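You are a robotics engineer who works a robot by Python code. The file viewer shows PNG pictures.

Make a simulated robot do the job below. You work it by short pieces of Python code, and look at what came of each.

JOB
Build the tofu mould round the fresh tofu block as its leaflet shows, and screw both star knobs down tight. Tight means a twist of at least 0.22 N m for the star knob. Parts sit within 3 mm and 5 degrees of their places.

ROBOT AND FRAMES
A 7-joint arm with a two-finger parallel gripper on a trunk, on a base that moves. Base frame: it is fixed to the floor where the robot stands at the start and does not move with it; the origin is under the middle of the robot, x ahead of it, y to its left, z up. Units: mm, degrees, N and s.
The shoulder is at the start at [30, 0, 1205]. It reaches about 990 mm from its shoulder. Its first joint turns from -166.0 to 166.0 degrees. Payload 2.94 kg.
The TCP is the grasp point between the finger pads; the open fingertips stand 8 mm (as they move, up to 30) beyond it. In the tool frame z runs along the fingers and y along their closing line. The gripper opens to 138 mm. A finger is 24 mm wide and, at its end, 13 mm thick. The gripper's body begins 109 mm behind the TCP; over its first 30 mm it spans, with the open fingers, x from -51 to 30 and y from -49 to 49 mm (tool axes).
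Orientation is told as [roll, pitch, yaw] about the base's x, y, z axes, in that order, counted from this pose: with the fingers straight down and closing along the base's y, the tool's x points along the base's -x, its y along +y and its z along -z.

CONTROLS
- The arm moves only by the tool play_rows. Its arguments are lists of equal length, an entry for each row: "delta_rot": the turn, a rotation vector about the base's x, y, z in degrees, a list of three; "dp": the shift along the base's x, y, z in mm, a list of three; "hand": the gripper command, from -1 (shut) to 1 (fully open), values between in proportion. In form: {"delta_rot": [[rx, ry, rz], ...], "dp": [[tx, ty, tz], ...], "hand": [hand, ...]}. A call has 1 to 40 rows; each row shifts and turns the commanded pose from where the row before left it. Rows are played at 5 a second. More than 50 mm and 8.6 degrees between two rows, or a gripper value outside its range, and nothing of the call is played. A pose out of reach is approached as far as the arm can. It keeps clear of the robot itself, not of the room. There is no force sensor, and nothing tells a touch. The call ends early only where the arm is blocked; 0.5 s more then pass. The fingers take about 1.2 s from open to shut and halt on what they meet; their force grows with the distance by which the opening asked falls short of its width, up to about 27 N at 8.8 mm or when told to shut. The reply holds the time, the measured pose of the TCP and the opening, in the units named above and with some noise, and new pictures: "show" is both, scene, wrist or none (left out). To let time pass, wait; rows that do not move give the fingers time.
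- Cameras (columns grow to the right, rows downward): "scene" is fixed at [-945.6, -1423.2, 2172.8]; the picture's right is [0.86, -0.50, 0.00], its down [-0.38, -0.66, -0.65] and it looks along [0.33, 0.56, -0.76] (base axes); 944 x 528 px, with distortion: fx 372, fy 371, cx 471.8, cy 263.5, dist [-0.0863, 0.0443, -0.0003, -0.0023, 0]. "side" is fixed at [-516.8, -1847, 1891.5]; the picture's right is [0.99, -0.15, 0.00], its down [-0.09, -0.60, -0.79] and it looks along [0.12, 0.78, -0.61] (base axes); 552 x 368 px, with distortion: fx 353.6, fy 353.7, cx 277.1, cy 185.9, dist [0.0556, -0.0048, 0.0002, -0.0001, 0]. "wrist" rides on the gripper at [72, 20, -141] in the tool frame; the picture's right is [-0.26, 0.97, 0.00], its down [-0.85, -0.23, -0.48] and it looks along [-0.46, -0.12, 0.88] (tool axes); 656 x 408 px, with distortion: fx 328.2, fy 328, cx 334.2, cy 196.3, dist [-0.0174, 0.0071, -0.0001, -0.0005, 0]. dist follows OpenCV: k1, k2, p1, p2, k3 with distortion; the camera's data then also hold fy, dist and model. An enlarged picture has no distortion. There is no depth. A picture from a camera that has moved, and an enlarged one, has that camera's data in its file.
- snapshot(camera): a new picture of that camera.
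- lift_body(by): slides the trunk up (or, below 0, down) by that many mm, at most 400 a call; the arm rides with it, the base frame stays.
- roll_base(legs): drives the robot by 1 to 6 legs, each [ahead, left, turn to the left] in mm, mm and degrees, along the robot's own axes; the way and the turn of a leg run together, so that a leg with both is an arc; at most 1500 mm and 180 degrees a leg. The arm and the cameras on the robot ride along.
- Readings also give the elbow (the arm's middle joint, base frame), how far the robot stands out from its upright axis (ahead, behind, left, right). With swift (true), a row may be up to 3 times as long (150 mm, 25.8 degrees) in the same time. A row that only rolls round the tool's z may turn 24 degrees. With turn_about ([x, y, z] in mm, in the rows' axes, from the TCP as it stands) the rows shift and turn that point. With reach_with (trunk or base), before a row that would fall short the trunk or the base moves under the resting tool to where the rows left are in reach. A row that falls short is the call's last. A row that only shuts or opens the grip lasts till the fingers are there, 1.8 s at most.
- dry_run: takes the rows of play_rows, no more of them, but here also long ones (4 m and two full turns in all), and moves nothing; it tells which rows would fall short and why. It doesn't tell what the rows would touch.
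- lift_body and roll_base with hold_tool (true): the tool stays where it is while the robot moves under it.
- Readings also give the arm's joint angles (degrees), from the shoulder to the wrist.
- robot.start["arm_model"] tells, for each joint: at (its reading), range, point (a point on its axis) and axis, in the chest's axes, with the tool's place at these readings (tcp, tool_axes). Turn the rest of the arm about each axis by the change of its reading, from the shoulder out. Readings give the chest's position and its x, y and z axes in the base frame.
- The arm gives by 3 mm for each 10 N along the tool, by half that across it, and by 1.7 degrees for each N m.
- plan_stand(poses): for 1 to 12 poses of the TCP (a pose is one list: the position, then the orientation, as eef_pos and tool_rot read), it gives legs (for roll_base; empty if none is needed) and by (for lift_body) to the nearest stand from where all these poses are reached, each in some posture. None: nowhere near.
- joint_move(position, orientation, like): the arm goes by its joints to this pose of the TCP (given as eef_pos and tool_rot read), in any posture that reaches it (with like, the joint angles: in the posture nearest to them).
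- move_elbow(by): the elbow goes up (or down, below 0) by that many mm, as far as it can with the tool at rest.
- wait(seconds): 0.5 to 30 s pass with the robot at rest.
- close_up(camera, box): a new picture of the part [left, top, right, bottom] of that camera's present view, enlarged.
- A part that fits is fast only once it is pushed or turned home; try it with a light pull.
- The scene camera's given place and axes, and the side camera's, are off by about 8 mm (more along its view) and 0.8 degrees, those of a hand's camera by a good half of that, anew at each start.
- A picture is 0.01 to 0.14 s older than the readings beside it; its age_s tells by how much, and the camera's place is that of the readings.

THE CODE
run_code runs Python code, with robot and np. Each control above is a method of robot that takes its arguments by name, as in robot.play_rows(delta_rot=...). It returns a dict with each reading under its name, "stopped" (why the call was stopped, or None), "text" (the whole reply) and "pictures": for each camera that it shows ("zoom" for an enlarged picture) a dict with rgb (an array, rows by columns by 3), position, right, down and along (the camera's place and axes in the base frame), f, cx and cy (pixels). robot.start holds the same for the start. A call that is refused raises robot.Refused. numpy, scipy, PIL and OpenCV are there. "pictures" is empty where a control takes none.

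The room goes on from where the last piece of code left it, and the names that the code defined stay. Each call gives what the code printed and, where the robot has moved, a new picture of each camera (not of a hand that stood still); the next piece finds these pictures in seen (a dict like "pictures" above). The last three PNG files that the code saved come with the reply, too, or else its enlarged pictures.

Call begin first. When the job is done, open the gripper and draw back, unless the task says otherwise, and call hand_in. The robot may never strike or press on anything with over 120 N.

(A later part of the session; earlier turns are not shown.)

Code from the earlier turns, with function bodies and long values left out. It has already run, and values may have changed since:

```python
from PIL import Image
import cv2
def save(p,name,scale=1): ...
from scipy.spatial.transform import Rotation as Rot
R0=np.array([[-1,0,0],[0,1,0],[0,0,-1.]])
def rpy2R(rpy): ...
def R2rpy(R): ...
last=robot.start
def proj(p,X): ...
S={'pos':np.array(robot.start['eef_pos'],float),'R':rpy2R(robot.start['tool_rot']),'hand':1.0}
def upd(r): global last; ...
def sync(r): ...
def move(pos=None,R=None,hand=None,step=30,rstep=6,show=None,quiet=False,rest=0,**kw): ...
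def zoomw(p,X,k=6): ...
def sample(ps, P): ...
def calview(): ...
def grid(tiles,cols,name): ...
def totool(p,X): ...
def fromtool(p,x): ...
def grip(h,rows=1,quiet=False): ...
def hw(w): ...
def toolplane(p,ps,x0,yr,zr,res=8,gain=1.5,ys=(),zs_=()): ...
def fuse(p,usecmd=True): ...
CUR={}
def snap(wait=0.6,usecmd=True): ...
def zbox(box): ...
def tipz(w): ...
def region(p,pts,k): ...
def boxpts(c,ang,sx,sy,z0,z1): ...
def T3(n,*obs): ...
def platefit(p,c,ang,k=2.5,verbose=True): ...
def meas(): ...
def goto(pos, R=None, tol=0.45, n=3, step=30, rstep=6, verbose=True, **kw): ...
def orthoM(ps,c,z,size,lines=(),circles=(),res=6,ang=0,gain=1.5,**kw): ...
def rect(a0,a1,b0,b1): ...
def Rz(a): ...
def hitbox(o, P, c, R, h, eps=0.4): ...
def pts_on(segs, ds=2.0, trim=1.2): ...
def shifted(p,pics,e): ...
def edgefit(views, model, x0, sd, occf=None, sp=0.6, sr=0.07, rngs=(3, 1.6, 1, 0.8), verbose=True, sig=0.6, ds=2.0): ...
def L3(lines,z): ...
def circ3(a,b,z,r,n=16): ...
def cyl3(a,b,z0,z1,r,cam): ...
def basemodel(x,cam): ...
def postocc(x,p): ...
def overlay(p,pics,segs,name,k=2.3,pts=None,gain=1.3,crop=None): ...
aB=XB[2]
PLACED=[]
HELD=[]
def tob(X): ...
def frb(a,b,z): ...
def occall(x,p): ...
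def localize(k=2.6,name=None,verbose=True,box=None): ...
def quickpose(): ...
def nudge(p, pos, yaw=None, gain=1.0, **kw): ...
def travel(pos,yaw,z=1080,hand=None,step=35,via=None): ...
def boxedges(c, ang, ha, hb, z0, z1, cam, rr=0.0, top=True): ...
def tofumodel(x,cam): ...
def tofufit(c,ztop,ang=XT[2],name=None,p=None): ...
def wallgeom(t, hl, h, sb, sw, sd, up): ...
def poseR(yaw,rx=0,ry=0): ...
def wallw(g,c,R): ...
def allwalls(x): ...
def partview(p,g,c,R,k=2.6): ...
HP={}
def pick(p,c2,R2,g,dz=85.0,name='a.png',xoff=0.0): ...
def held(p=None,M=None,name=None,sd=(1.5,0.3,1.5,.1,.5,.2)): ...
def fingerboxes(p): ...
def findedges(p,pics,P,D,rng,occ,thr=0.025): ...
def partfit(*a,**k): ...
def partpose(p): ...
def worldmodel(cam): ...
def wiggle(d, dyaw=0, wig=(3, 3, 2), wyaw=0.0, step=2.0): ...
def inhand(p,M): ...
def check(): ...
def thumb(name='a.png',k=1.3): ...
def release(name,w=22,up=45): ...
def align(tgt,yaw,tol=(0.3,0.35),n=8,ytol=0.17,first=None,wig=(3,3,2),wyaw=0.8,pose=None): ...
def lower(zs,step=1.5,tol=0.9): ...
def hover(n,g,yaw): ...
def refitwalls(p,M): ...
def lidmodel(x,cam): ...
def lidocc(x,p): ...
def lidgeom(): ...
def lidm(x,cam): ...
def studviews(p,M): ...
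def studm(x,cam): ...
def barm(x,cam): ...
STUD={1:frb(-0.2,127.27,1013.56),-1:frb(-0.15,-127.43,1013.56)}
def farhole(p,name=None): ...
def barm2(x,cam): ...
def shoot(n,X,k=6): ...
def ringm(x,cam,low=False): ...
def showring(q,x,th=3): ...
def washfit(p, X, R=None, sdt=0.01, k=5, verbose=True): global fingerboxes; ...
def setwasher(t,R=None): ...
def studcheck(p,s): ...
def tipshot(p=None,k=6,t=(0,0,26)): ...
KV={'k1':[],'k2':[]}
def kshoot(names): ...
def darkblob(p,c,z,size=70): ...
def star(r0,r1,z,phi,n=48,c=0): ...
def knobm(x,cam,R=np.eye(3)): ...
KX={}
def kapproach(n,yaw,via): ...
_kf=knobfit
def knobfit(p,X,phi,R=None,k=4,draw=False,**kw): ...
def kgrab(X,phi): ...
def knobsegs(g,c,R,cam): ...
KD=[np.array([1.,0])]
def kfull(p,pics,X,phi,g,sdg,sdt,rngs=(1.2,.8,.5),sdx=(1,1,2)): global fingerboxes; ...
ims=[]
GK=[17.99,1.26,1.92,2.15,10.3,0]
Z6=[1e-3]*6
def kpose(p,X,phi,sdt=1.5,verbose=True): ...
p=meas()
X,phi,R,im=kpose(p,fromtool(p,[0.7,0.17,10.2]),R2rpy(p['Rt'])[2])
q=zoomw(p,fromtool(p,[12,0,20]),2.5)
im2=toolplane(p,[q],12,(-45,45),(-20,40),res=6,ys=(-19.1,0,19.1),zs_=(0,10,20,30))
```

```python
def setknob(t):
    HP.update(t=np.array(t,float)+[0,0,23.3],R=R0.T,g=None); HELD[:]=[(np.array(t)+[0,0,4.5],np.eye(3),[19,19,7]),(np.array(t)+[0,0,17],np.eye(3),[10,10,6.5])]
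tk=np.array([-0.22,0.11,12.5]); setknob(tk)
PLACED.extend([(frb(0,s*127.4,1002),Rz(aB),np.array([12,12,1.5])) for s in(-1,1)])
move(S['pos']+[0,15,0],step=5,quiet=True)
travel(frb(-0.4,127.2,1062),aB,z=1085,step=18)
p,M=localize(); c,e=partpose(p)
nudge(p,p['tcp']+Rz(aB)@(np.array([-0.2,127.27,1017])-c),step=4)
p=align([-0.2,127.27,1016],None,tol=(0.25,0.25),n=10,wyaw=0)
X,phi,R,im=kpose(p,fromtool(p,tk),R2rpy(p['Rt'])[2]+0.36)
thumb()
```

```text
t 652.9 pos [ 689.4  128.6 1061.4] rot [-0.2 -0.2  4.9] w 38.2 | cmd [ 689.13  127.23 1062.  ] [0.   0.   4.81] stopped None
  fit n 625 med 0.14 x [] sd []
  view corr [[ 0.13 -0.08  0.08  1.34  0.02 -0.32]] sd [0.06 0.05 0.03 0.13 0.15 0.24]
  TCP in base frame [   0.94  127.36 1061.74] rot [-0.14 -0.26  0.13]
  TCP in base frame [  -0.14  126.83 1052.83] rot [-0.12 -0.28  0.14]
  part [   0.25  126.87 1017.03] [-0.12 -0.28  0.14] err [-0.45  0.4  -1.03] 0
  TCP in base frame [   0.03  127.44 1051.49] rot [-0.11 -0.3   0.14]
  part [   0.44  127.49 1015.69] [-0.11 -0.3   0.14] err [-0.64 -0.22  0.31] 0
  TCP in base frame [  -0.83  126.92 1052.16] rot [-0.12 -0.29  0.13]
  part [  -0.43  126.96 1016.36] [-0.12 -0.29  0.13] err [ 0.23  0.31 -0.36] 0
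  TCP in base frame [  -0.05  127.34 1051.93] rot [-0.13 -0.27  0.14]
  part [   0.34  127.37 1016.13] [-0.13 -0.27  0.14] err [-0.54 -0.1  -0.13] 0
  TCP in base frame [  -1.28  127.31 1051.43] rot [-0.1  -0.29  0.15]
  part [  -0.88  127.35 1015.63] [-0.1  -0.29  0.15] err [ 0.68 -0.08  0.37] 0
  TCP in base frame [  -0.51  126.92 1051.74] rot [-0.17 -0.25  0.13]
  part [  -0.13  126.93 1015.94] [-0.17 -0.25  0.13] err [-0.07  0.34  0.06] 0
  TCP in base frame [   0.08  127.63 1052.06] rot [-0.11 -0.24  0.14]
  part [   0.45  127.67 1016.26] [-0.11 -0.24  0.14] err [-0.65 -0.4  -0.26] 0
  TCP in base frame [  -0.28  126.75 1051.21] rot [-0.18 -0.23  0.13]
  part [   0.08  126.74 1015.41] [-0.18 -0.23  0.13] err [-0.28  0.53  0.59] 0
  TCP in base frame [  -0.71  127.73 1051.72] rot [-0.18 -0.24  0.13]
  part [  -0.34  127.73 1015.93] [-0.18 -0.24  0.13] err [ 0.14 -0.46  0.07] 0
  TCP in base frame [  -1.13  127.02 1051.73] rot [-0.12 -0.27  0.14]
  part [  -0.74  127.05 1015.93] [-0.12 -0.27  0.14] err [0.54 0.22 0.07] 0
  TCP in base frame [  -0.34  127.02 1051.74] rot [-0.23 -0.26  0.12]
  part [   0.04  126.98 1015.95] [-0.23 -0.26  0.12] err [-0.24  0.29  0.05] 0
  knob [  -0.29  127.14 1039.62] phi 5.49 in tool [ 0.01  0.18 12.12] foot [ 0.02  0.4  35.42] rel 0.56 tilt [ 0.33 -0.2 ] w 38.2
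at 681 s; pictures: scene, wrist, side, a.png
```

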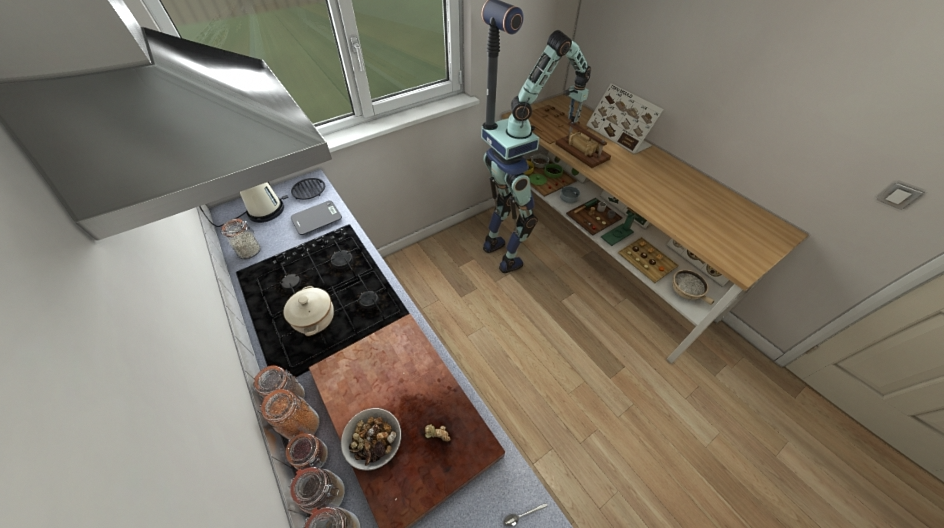

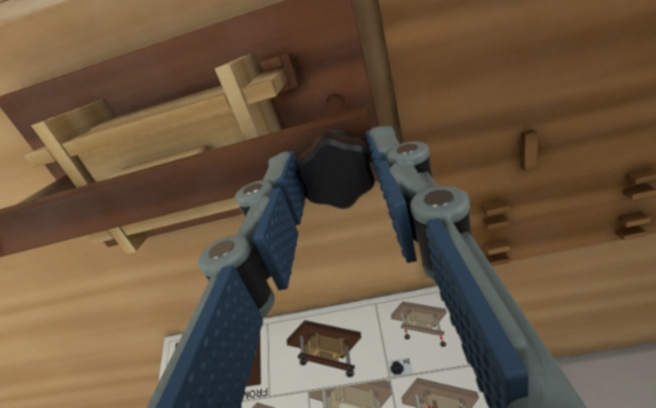

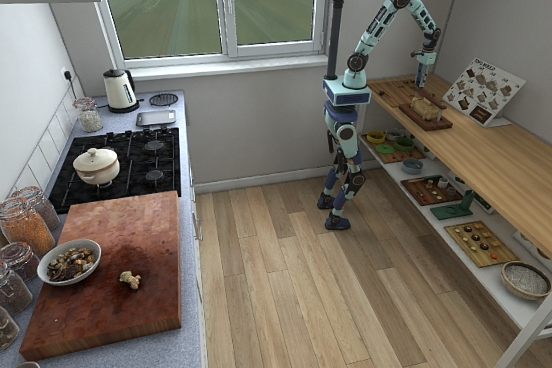

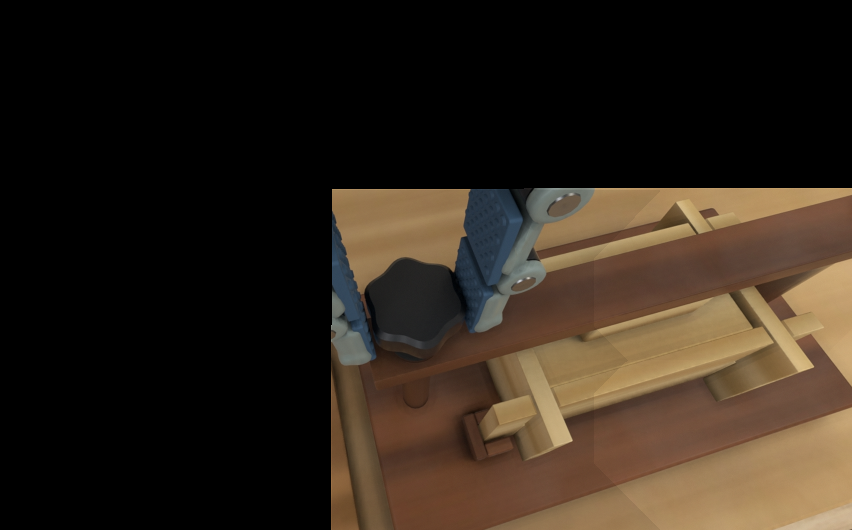

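```python
KZ={'off':partpose(p)[0][2]-S['pos'][2]}   # foot height = command z + off, while free
def kstate(tag='',fit=False):
    p,M=localize(verbose=False); c,e=partpose(p); zc=S['pos'][2]+KZ['off']
    lag=(R2rpy(p['Rt'])[2]-R2rpy(S['R'])[2]+180)%360-180
    print(tag,'foot',c,'asked %.2f'%zc,'press %.2f'%(c[2]-zc),'yaw lag %.2f'%lag,'w',last['grip_width'],'j7',last['joint angles'][6])
    return p,c,c[2]-zc
for i in range(8):
    move(S['pos']+[0,0,-1.3],step=0.7,quiet=True); p,c,pr=kstate()
    if pr>1.3: break
X,phi,R,im=kpose(p,fromtool(p,tk),R2rpy(p['Rt'])[2]+0.36)
r=robot.close_up(camera='side',box=[385,60,477,122]); save(r['pictures']['zoom'],'a.png')
```

```text
TCP in base frame [  -0.33  127.03 1050.81] rot [-0.21 -0.25  0.13]
 foot [   0.05  127.01 1015.01] asked 1014.65 press 0.36 yaw lag 0.13 w 38.2 j7 11.5
  TCP in base frame [  -0.35  127.   1049.98] rot [-0.16 -0.25  0.13]
 foot [   0.03  127.02 1014.18] asked 1013.35 press 0.84 yaw lag 0.13 w 38.2 j7 11.6
  TCP in base frame [  -0.28  127.07 1048.66] rot [-0.22 -0.24  0.13]
 foot [   0.09  127.04 1012.86] asked 1012.05 press 0.81 yaw lag 0.13 w 38.2 j7 11.7
  TCP in base frame [  -0.27  126.99 1047.73] rot [-0.18 -0.23  0.13]
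 foot [   0.1   126.99 1011.93] asked 1010.75 press 1.19 yaw lag 0.13 w 38.2 j7 11.8
  TCP in base frame [  -0.42  127.03 1046.54] rot [-0.18 -0.23  0.15]
 foot [  -0.05  127.03 1010.74] asked 1009.45 press 1.30 yaw lag 0.15 w 38.2 j7 11.9
  TCP in base frame [  -0.82  127.07 1045.35] rot [-0.09 -0.22  0.14]
 foot [  -0.46  127.13 1009.56] asked 1008.15 press 1.41 yaw lag 0.14 w 38.2 j7 11.9
  knob [  -1.07  127.3  1033.96] phi 5.64 in tool [ 0.29  0.25 11.4 ] foot [ 0.13  0.42 34.7 ] rel 0.69 tilt [ 0.38 -0.59] w 38.2
at 688 s; pictures: scene, wrist, side, a.png
```

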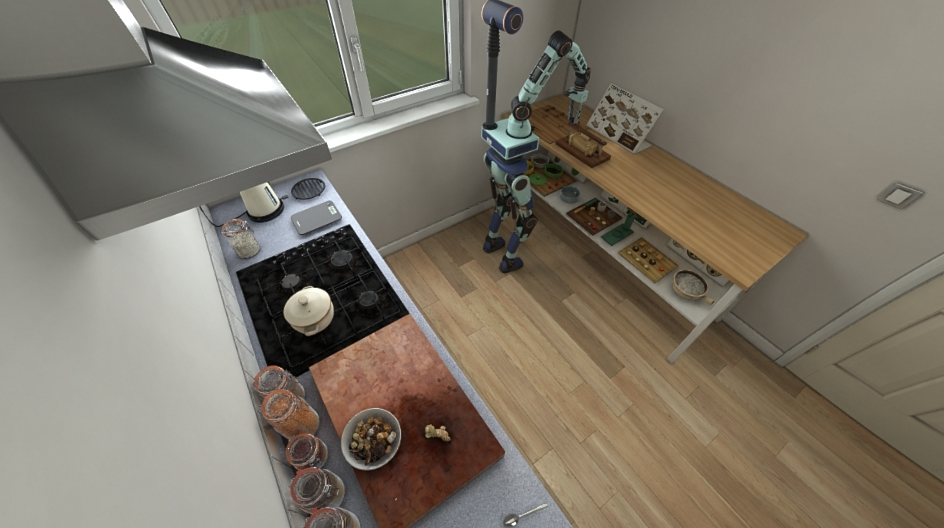

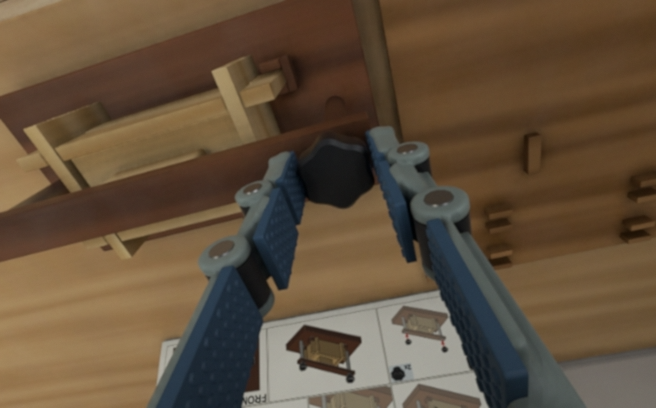

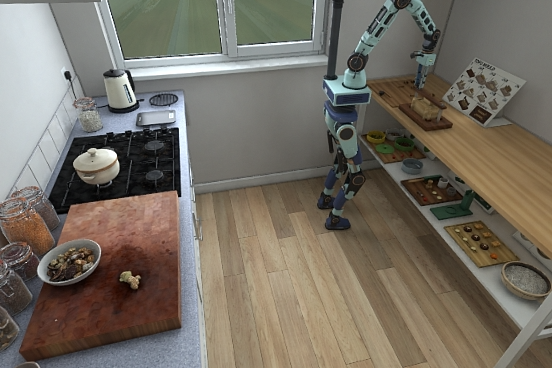

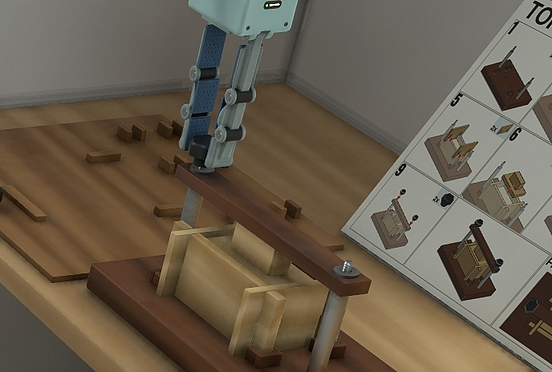

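```python
zp=c[2]
for i in range(5):
    move(S['pos']+[0,0,-1.0],step=0.7,quiet=True); p,c,pr=kstate(); X,phi,R,im=kpose(p,fromtool(p,tk),R2rpy(p['Rt'])[2]+0.5)
    if zp-c[2]<0.35 or pr>2.8: break
    zp=c[2]
Image.fromarray(im.copy()).save('a.png')
```

```text
TCP in base frame [  -0.82  127.06 1045.33] rot [-0.1  -0.25  0.17]
 foot [  -0.44  127.11 1009.53] asked 1007.15 press 2.39 yaw lag 0.17 w 38.2 j7 11.9
  knob [  -0.84  127.23 1033.18] phi 5.48 in tool [ 0.07  0.19 12.15] foot [ 0.07  0.31 35.45] rel 0.50 tilt [ 0.24 -0.23] w 38.2
at 689 s; pictures: scene, wrist, side, a.png
```

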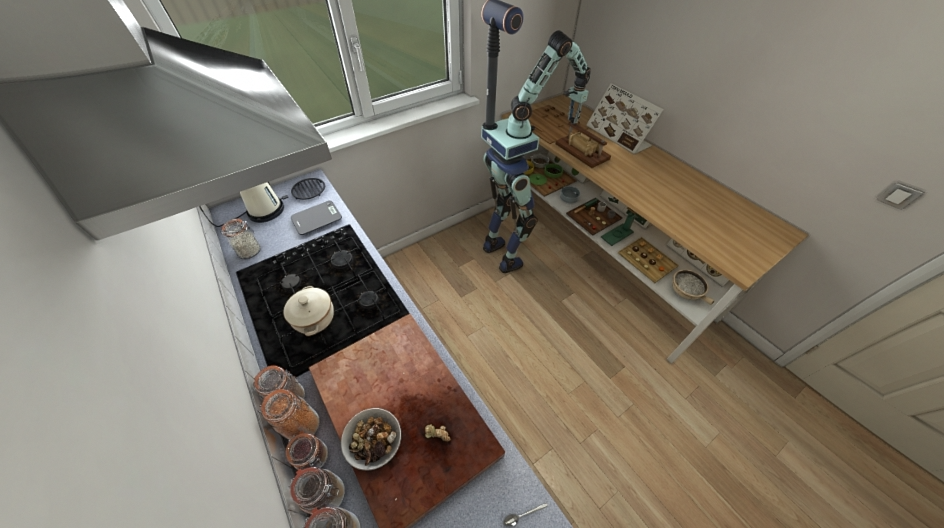

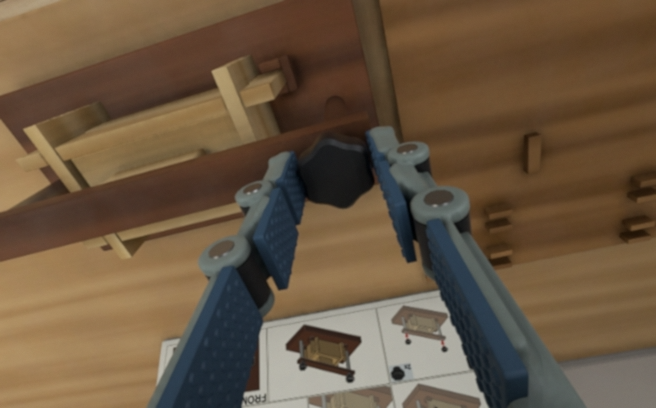

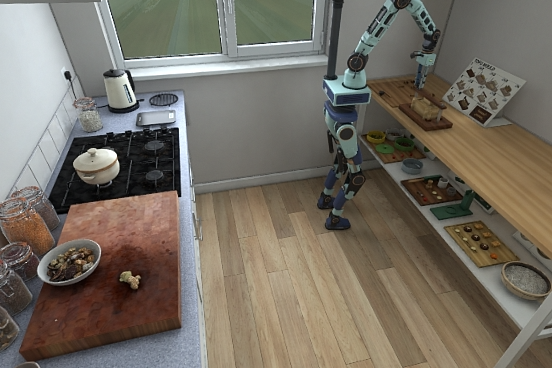

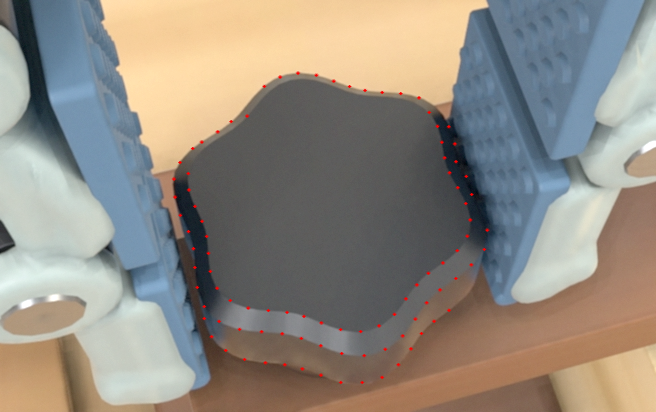

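```python
def turn(deg,dz=0.0,rate=10,hand=None):
    # deg<0: clockwise from above; about the tool's own axis
    n=max(1,int(np.ceil(abs(deg)/rate))); ax=-S['R'][:,2]; h=float(S['hand'] if hand is None else hand)
    r=upd(robot.play_rows(delta_rot=[list(map(float,ax*deg/n))]*n,dp=[[0,0,float(dz/n)]]*n,hand=[h]*n))
    if r['stopped'] or any('out of reach' in k for k in r):
        print('STOPPED',r['text']); sync(r); raise RuntimeError('stopped')
    S['R']=Rot.from_rotvec(ax*deg,degrees=True).as_matrix()@S['R']; S['pos']=S['pos']+[0,0,dz]; S['hand']=h
    return r
for i in range(3):
    turn(-50,-0.1); p,c,pr=kstate(); X,phi,R,im=kpose(p,fromtool(p,tk),R2rpy(p['Rt'])[2]+0.5)
thumb()
```

```text
TCP in base frame [  -0.43  127.52 1045.19] rot [ -0.14  -0.08 -50.23]
 foot [  -0.23  127.33 1009.39] asked 1007.05 press 2.35 yaw lag -0.23 w 38.2 j7 56.8
  knob [  -0.34  127.64 1032.93] phi -44.90 in tool [ 0.05  0.17 12.26] foot [ 0.04  0.32 35.56] rel 0.52 tilt [ 0.1  -0.24] w 38.2
  TCP in base frame [  -0.16  127.71 1044.86] rot [ -0.18   0.25 -99.94]
 foot [  -0.18  127.64 1009.06] asked 1006.95 press 2.11 yaw lag 0.06 w 38.2 j7 102.1
  knob [  -0.01  127.89 1032.53] phi -94.77 in tool [ 0.15  0.16 12.33] foot [ 0.1   0.25 35.63] rel 0.36 tilt [ 0.11 -0.03] w 38.2
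  TCP in base frame [   0.08  127.12 1044.66] rot [  -0.33    0.02 -150.37]
 foot [  -0.15  127.1  1008.86] asked 1006.85 press 2.02 yaw lag -0.37 w 38.2 j7 148.1
  knob [   0.19  127.1  1032.19] phi -145.08 in tool [ 0.07  0.14 12.47] foot [ 0.15  0.32 35.77] rel 0.48 tilt [ 0.03 -0.21] w 38.2
at 695 s; pictures: scene, wrist, side, a.png
```

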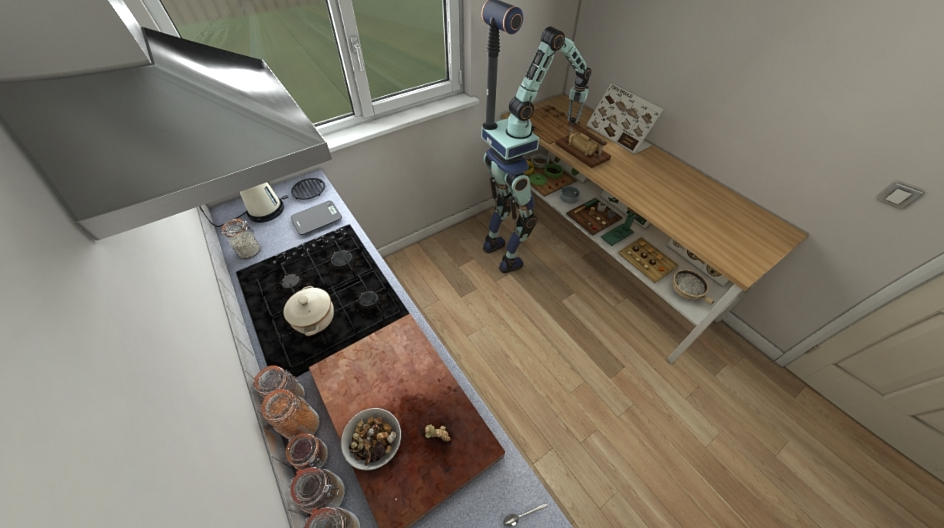

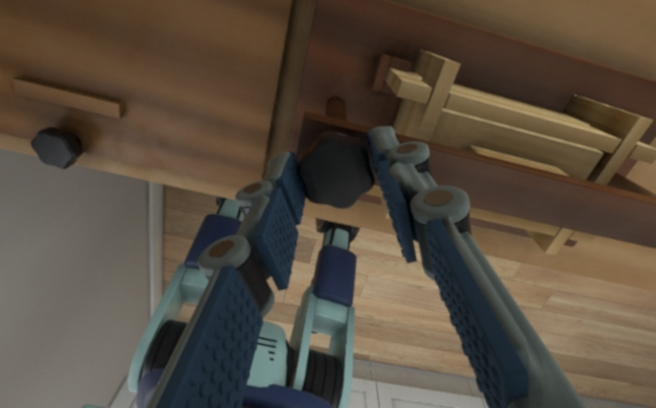

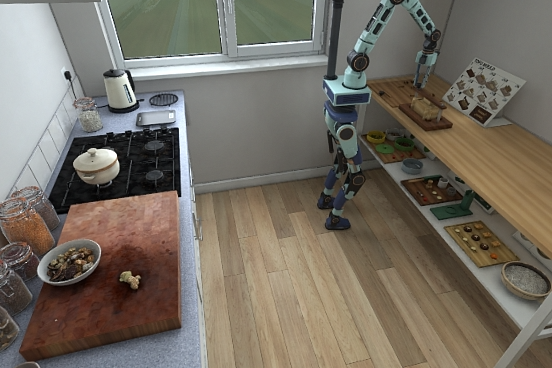

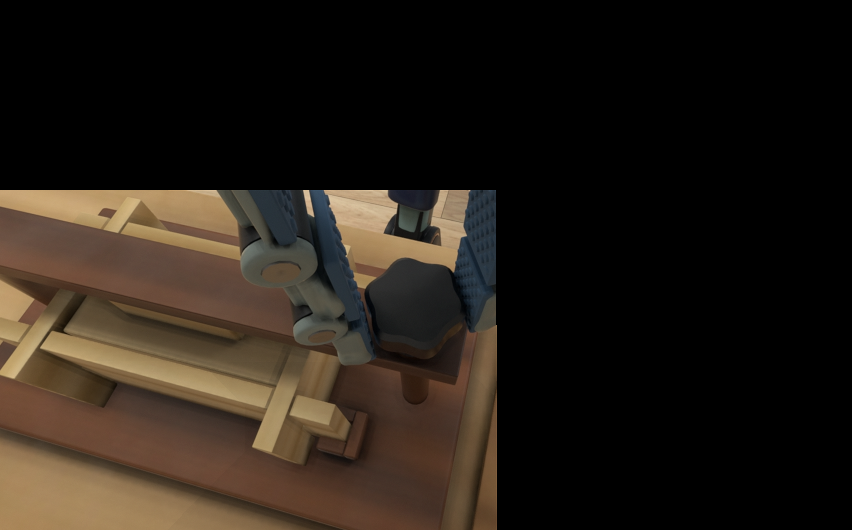

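```python
move(S['pos']+[0,0,3.8],step=1,quiet=True); p,c,pr=kstate('pull'); X,phi,R,im=kpose(p,fromtool(p,tk),R2rpy(p['Rt'])[2]+0.5)
move(S['pos']+[0,0,-1.8],step=1,quiet=True); p,c,pr=kstate('neutral')
thumb(k=0.6)
```

```text
TCP in base frame [   0.15  127.15 1044.83] rot [  -0.37    0.   -150.42]
pull foot [  -0.1   127.15 1009.03] asked 1010.65 press -1.61 yaw lag -0.42 w 38.2 j7 148.1
  knob [   0.17  127.13 1032.09] phi -145.09 in tool [ 0.01  0.12 12.74] foot [ 0.19  0.23 36.04] rel 0.53 tilt [ 0.32 -0.32] w 38.2
  TCP in base frame [   0.11  127.22 1044.73] rot [  -0.31    0.05 -150.45]
neutral foot [  -0.1   127.2  1008.93] asked 1008.85 press 0.09 yaw lag -0.45 w 38.2 j7 148.1
at 698 s; pictures: scene, wrist, side, a.png
```

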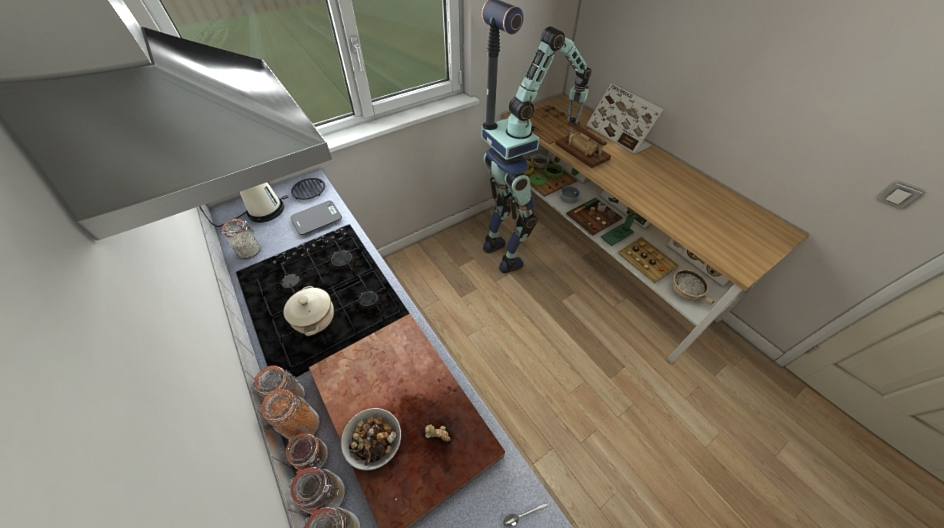

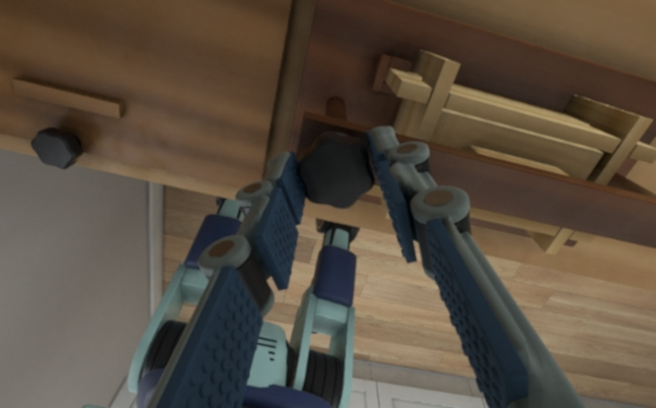

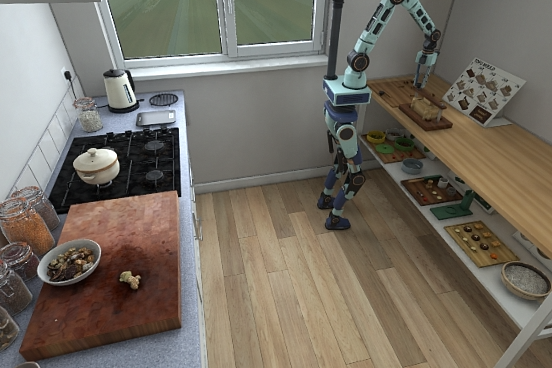

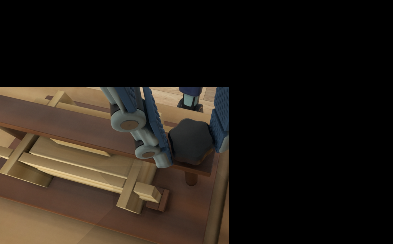

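```python
KN={'phi':R2rpy(p['Rt'])[2]+0.5,'total':150.0,'X':fromtool(p,tk)}
def ktrack(p,guessX,guessphi,wide=False,verbose=False):
    X=np.array(guessX,float); phi=guessphi
    if wide:
        # find the lobes afresh
        q=zoomw(p,X,4); th=np.radians(np.arange(0,360,2.)); rr=np.arange(14.5,17.6,0.5)
        P=np.stack([X[0]+np.outer(np.cos(th),rr),X[1]+np.outer(np.sin(th),rr),np.full((len(th),len(rr)),X[2]+2.15)],-1); I=sample(q,P).mean(-1)
        c0=sample(q,np.array([[X+[0,0,2.15]]])).mean(); on=np.exp(-((I-c0)/7)**2).mean(1); ph=np.degrees(np.angle((on*np.exp(6j*th)).sum()))/6
        phi=guessphi+(ph-guessphi+30)%60-30
    return kpose(p,X,phi,sdt=0.01,verbose=verbose)
def regrip(back=300,w=35.0,zt=12.5):
    p=meas(); t=totool(p,KN['X']) if False else tk
    grip(hw(52),2,quiet=True); turn(back,rate=20)
    for k in range(4):
        p=meas(); X,phi,R,im=ktrack(p,fromtool(p,t),KN['phi'],wide=True); t=totool(p,X); KN['phi']=phi
        if abs(t[0])<0.45 and abs(t[1])<0.6 and abs(t[2]-zt)<0.9: break
        if k<3: move(S['pos']+p['Rt']@[t[0]*0.9,t[1]*0.9,t[2]-zt],quiet=True); t=np.array([0,0,zt])
    grip(hw(42),2,quiet=True); grip(hw(w),3,quiet=True)
    p=meas(); X,phi,R,im=ktrack(p,fromtool(p,t),KN['phi']); KN['t']=totool(p,X); KN['phi']=phi
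    print('regrip: knob in tool',KN['t'],'w',last['grip_width'],'j7',last['joint angles'][6]); return p
def screw(deg,pitch=1.3,rate=10,full=False):
    p0=CUR['p']; y0=R2rpy(p0['Rt'])[2]
    turn(-deg,-pitch*deg/360,rate=rate)
    p=localize(verbose=False)[0] if full else meas(); y1=R2rpy(p['Rt'])[2]; dy=-deg+(y1-y0+deg+180)%360-180
    X,phi,R,im=ktrack(p,fromtool(p,KN['t']),KN['phi']+dy,wide=True); turned=KN['phi']-phi; KN['phi']=phi; KN['total']+=turned; KN['t']=totool(p,X); KN['im']=im
    lag=(y1-R2rpy(S['R'])[2]+180)%360-180
    print('  asked %.0f hand %.2f knob %.2f slip %.2f lag %.2f'%(deg,-dy,turned,-dy-turned,lag),'in tool',KN['t'],'foot z %.2f'%(X[2]-23.3),'total %.0f'%KN['total'],'j7',last['joint angles'][6],'w',last['grip_width'])
    return -dy-turned,lag
for cyc in range(2):
    regrip()
    for i in range(3):
        s,l=screw(100,full=(i==2))
        if abs(s)>3: break
    if abs(s)>3: break
Image.fromarray(KN['im'].copy()).save('a.png')
```

```text
regrip: knob in tool [ 0.24  0.1  12.6 ] w 38.1 j7 -117.3
  asked 100 hand 99.74 knob 98.70 slip 1.04 lag 0.01 in tool [ 0.68  0.13 11.73] foot z 1008.87 total 249 j7 -32.7 w 38.1
  asked 100 hand 100.22 knob 99.72 slip 0.50 lag -0.21 in tool [ 0.59  0.12 12.48] foot z 1008.14 total 348 j7 56.6 w 38.1
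  TCP in base frame [  -0.41  126.91 1044.26] rot [  -0.29    0.03 -150.01]
  asked 100 hand 99.80 knob 98.97 slip 0.83 lag -0.01 in tool [ 0.48  0.11 13.41] foot z 1007.56 total 447 j7 147.7 w 38.1
regrip: knob in tool [ 0.03  0.12 12.27] w 38.0 j7 -117.4
  asked 100 hand 99.82 knob 94.26 slip 5.57 lag 0.04 in tool [ 0.85  0.14 11.76] foot z 1007.45 total 542 j7 -32.8 w 37.8
at 729 s; pictures: scene, wrist, side, a.png
```

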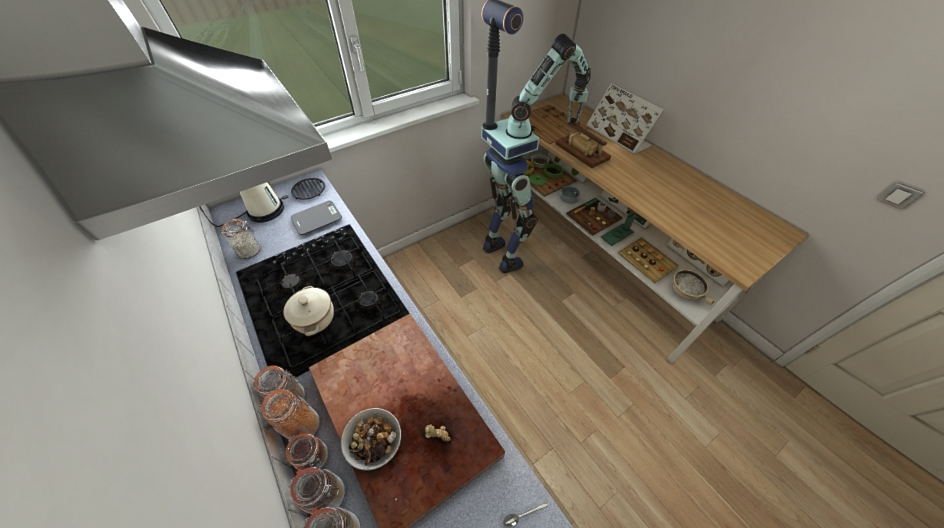

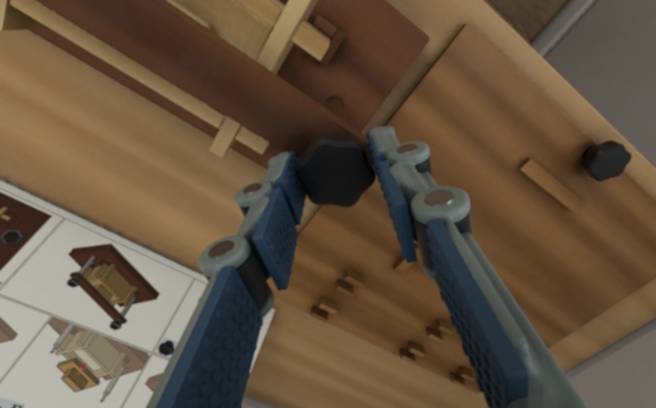

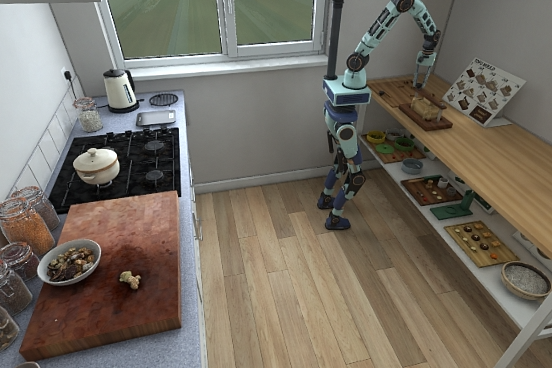

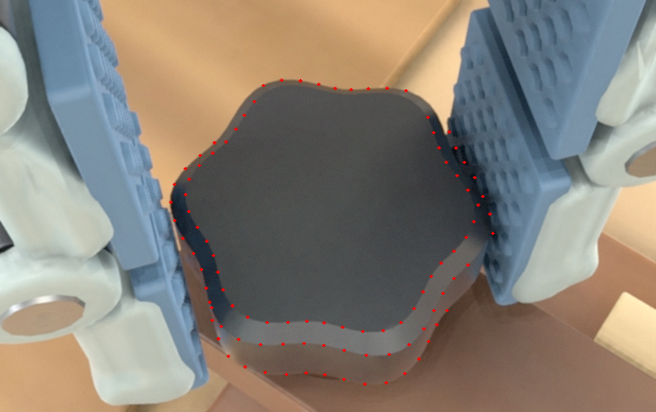

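```python
for i in range(2): s,l=screw(100,pitch=1.5,full=(i==1))
regrip(w=34.0)
for i in range(3): s,l=screw(100,pitch=1.5,full=(i==2))
regrip(w=34.0)
for i in range(6):
    s,l=screw(50,pitch=1.5,full=(i%2==1))
    if abs(s)>8 or l>0.6: break
Image.fromarray(KN['im'].copy()).save('a.png')
```

```text
asked 100 hand 100.15 knob 125.25 slip -25.10 lag -0.11 in tool [ 0.89  0.12 12.38] foot z 1006.98 total 667 j7 56.3 w 36.5
  TCP in base frame [   0.04  127.04 1042.61] rot [  -0.29    0.02 -150.22]
  asked 100 hand 100.11 knob 101.69 slip -1.58 lag -0.22 in tool [ 0.11  0.03 12.82] foot z 1006.49 total 769 j7 147.8 w 35.9
regrip: knob in tool [0.55 0.22 9.89] w 36.2 j7 -117.1
  asked 100 hand 99.75 knob 102.12 slip -2.37 lag 0.10 in tool [1.13 0.22 9.7 ] foot z 1008.64 total 871 j7 -33.0 w 35.2
  asked 100 hand 100.32 knob 101.34 slip -1.02 lag -0.22 in tool [1.7  0.21 9.92] foot z 1008.05 total 972 j7 55.8 w 35.2
  TCP in base frame [  -0.64  126.65 1041.33] rot [  -0.47   -0.09 -149.9 ]
  asked 100 hand 99.68 knob 99.84 slip -0.16 lag 0.10 in tool [1.69 0.14 9.84] foot z 1008.18 total 1072 j7 147.2 w 35.2
regrip: knob in tool [ 1.03  0.18 10.46] w 35.4 j7 -117.2
  asked 50 hand 49.82 knob 49.88 slip -0.06 lag -0.08 in tool [ 1.06  0.15 10.3 ] foot z 1007.95 total 1122 j7 -75.3 w 35.4
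  TCP in base frame [  -0.18  127.19 1041.45] rot [ 0.08 -0.03 49.88]
  asked 50 hand 50.04 knob 49.99 slip 0.05 lag -0.12 in tool [ 0.56  0.23 12.15] foot z 1006.00 total 1172 j7 -33.1 w 34.6
  asked 50 hand 49.78 knob 51.34 slip -1.56 lag 0.10 in tool [ 1.88  0.29 11.  ] foot z 1007.92 total 1223 j7 10.8 w 34.6
  TCP in base frame [   0.34  126.67 1041.65] rot [ -0.17  -0.04 -49.95]
  asked 50 hand 50.05 knob 49.74 slip 0.32 lag 0.05 in tool [ 1.88  0.23 10.95] foot z 1007.40 total 1273 j7 55.8 w 34.6
  asked 50 hand 49.95 knob 50.21 slip -0.26 lag 0.10 in tool [ 1.87  0.2  10.96] foot z 1007.84 total 1323 j7 101.3 w 34.6
  TCP in base frame [  -0.32  126.96 1041.52] rot [  -0.21   -0.08 -149.96]
  asked 50 hand 50.05 knob 49.93 slip 0.12 lag 0.04 in tool [ 1.25  0.16 11.19] foot z 1007.03 total 1373 j7 147.2 w 34.6
at 772 s; pictures: scene, wrist, side, a.png
```

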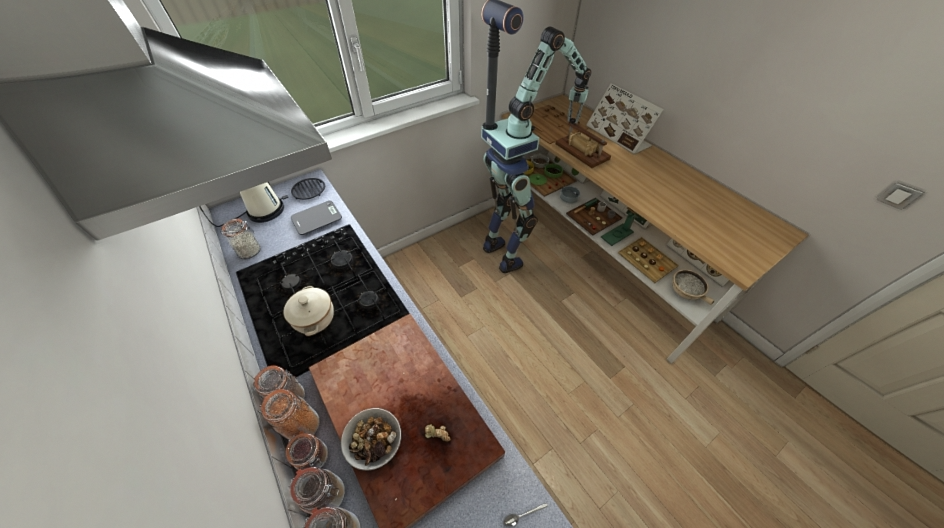

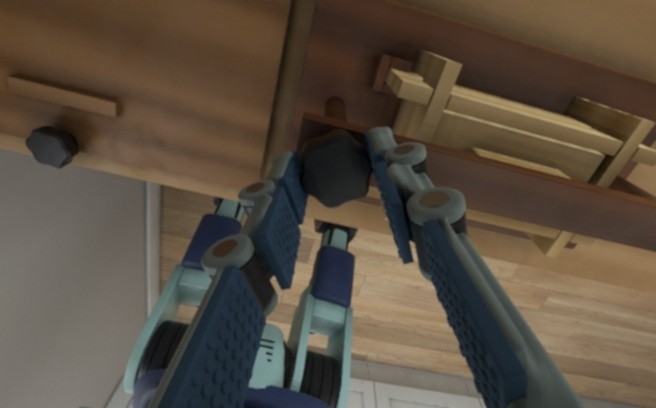

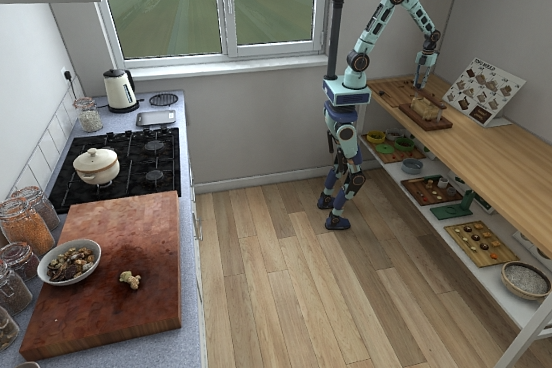

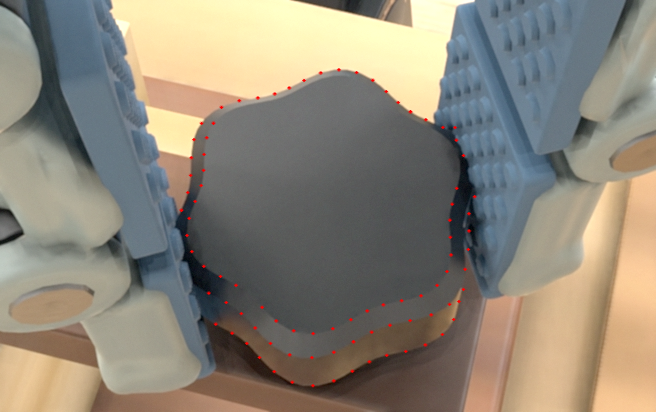

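```python
def kheight(p,s,phi,z0=1029.5):
    # knob on its stud's axis: only height and angle are free
    X=np.array([*STUD[s][:2],z0]); q=zoomw(p,X,4); best=None
    X_,R,g,x,im=kfull(p,[q],X,phi,GK,Z6,0.001,rngs=(1.5,1.0,.6,.4),sdx=(.15,.15,3))
    return X_[2]-23.3,phi+x[3],im
grip(hw(56),2,quiet=True); turn(150,rate=20)
p,M=localize(verbose=False); X,phi,R,im=ktrack(p,[*STUD[1][:2],1029],KN['phi'],wide=True,verbose=True); KN['phi']=phi
fz,phi,im=kheight(p,1,phi); print('foot',fz,phi)
T0=S['pos'].copy(); Rk=S['R'].copy(); KN['home']=(T0,Rk,tob(p['tcp']))
move(S['pos']+[0,0,40],step=8,quiet=True)
move(frb(-90,127,1040),Rot.from_euler('y',-15,degrees=True).as_matrix()@rpy2R([0,0,aB]),hand=1,step=15,rstep=4,quiet=True)
p,M=localize(verbose=False); q=zoomw(p,frb(0,127.3,1012),6)
def gapview(q,s):
    im=(255*np.clip(np.asarray(q['rgb'])/200,0,1)**0.7).astype(np.uint8); im=cv2.resize(im,None,fx=2,fy=2,interpolation=cv2.INTER_CUBIC)
    d=(q['position']-STUD[s])[:2]; d/=np.linalg.norm(d)
    for z in(1003.5,1005.5,1007.5,1009.5):
        u,v=proj(q,[*(STUD[s][:2]+d*10),z])[0]*2+.5; cv2.line(im,(int(u)-8,int(v)),(int(u)+8,int(v)),(0,255,0),1)
    return im[::-1,::-1][100:724,300:1012]
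Image.fromarray(gapview(q,1).copy()).save('a.png'); print(kheight(p,1,phi)[:2])
```

```text
TCP in base frame [   0.48  126.39 1041.62] rot [ 0.   -0.38  0.02]
  knob [  -0.77  127.19 1027.75] phi -1369.09 in tool [ 1.34  0.8  13.86] foot [ 1.5   0.8  37.16] rel 6.08 tilt [0. 0.] w 55.6
foot 1004.1681877733251 -1369.12544397042
  TCP in base frame [ -89.56  126.4  1044.84] rot [ -1.35 -15.1    0.18]
(np.float64(1007.1584818121792), np.float64(-1369.2997106869034))
at 779 s; pictures: scene, wrist, side, a.png
```

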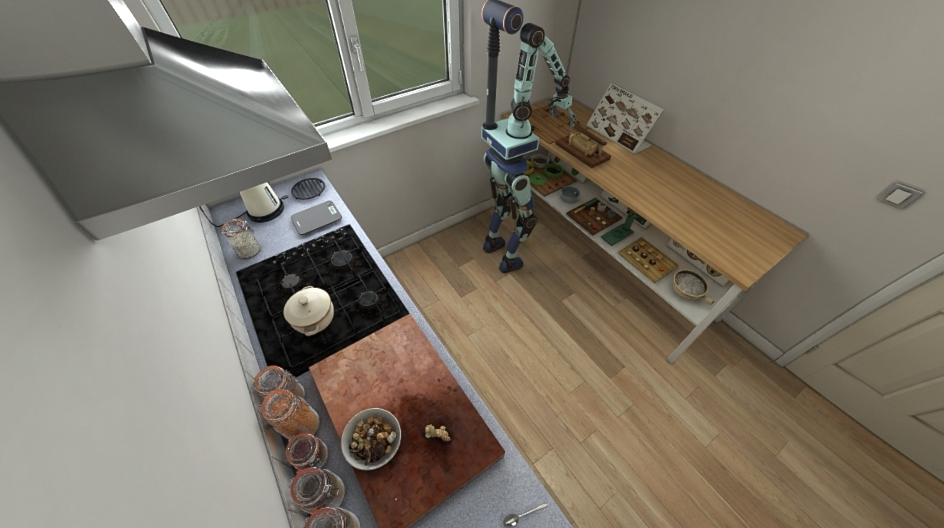

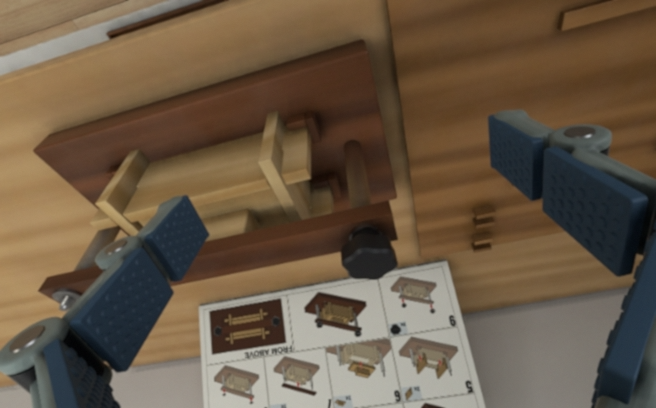

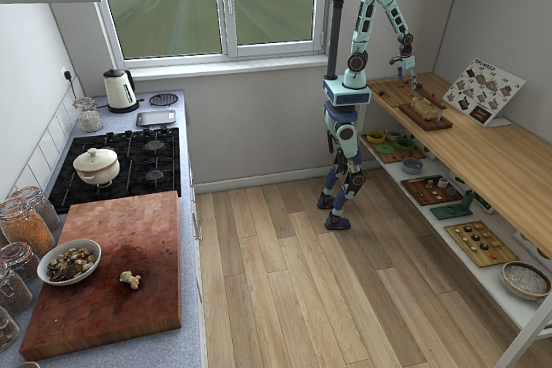

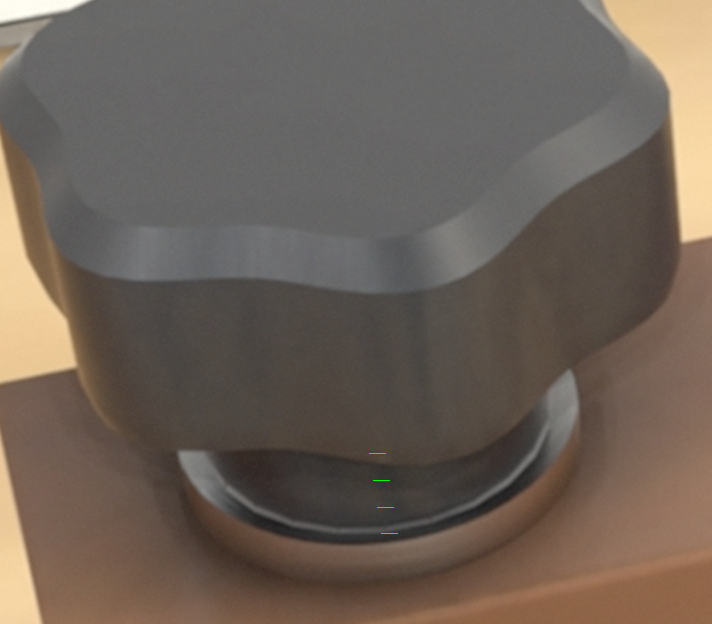

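```python
def kreturn(s,yaw,zk,w):
    # come down round the knob on stud s; zk: height of the head's outline
    move([*S['pos'][:2],1085],quiet=True); move([*STUD[s][:2],1085],[0,0,aB],hand=hw(54),step=15,rstep=4,quiet=True)
    move([*STUD[s][:2],zk+30],step=8,quiet=True)
    p,M=localize(verbose=False); nudge(p,[*STUD[s][:2],zk+12.5],step=3)
    turn(yaw-aB,rate=15)
    for k in range(6):
        p,M=localize(verbose=False); d=np.array([*STUD[s][:2],zk+12.5])-p['tcp']
        if np.abs(d[:2]).max()<0.4 and abs(d[2])<0.8: break
        wiggle(Rz(aB).T@d*[.7,.7,1],wig=(2,2,1))
    X,phi,R,im=ktrack(p,[*STUD[s][:2],zk],KN['phi'],wide=True,verbose=True); KN['phi']=phi
    grip(hw(42),2,quiet=True); grip(hw(w),3,quiet=True)
    p=meas(); X,phi,R,im=ktrack(p,fromtool(p,[0,0,12.5]),KN['phi'],verbose=True); KN['t']=totool(p,X); KN['phi']=phi
def tstep(deg,pitch=1.5):
    KN['t']=np.array([0.2,0.1,12.5]); s,l=screw(deg,pitch=pitch,rate=5); return s,l
kreturn(1,97.9,1027.3,33.0)
for i in range(20):
    s,l=tstep(10)
    if s>2.5 or l>0.55 or last['grip_width']>35.6: break
Image.fromarray(KN['im'].copy()).save('a.png')
```

```text
TCP in base frame [  -0.48  126.7  1062.59] rot [ 0.07 -0.33 -0.03]
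  TCP in base frame [  -0.12  127.91 1040.08] rot [-0.12 -0.26 93.12]
  TCP in base frame [   0.25  127.34 1039.79] rot [-0.12 -0.24 93.07]
  TCP in base frame [   0.24  127.26 1039.87] rot [-0.13 -0.28 93.1 ]
  TCP in base frame [  -0.54  127.98 1039.72] rot [-0.15 -0.21 93.08]
  TCP in base frame [  -0.03  126.96 1039.86] rot [-0.15 -0.27 93.09]
  knob [  -0.39  126.91 1027.67] phi -1369.08 in tool [ 0.09  0.4  12.18] foot [ 0.2   0.46 35.48] rel -26.99 tilt [-0. -0.] w 53.8
  knob [  -0.44  126.51 1030.31] phi -1369.75 in tool [0.98 0.2  9.48] foot [ 1.07  0.24 32.78] rel -27.69 tilt [ 0. -0.] w 33.4
  asked 10 hand 10.04 knob 10.10 slip -0.06 lag 0.00 in tool [0.93 0.21 9.62] foot z 1007.01 total 1383 j7 -85.4 w 33.4
  asked 10 hand 10.21 knob 10.26 slip -0.04 lag -0.21 in tool [0.87 0.19 9.8 ] foot z 1006.67 total 1393 j7 -76.0 w 33.4
  asked 10 hand 9.82 knob 9.70 slip 0.12 lag -0.03 in tool [0.93 0.22 9.64] foot z 1006.26 total 1403 j7 -66.8 w 33.4
  asked 10 hand 9.99 knob 9.90 slip 0.08 lag -0.02 in tool [ 0.46  0.17 11.1 ] foot z 1004.87 total 1413 j7 -57.5 w 33.4
  asked 10 hand 9.85 knob 10.01 slip -0.16 lag 0.13 in tool [1.01 0.19 9.47] foot z 1006.54 total 1423 j7 -48.3 w 33.4
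  asked 10 hand 10.21 knob 10.39 slip -0.18 lag -0.08 in tool [0.97 0.19 9.61] foot z 1006.90 total 1433 j7 -38.8 w 33.4
  asked 10 hand 9.97 knob 9.61 slip 0.36 lag -0.05 in tool [0.99 0.19 9.73] foot z 1005.76 total 1443 j7 -29.5 w 33.4
  asked 10 hand 9.98 knob 9.08 slip 0.89 lag -0.03 in tool [1.12 0.29 9.88] foot z 1006.69 total 1452 j7 -20.3 w 33.7
  asked 10 hand 9.85 knob 8.72 slip 1.13 lag 0.13 in tool [ 0.98  0.16 11.17] foot z 1005.30 total 1461 j7 -11.2 w 33.7
  asked 10 hand 10.07 knob 8.36 slip 1.71 lag 0.05 in tool [0.95 0.28 9.77] foot z 1006.86 total 1469 j7 -1.9 w 34.8
  asked 10 hand 9.92 knob 8.26 slip 1.67 lag 0.13 in tool [1.21 0.23 9.51] foot z 1007.03 total 1477 j7 7.6 w 35.2
  asked 10 hand 10.06 knob 8.57 slip 1.49 lag 0.06 in tool [ 0.15  0.16 12.38] foot z 1004.00 total 1486 j7 16.5 w 35.6
  asked 10 hand 10.00 knob 7.99 slip 2.00 lag 0.07 in tool [ 0.45  0.18 12.23] foot z 1004.05 total 1494 j7 25.8 w 36.2
at 818 s; pictures: scene, wrist, side, a.png
```

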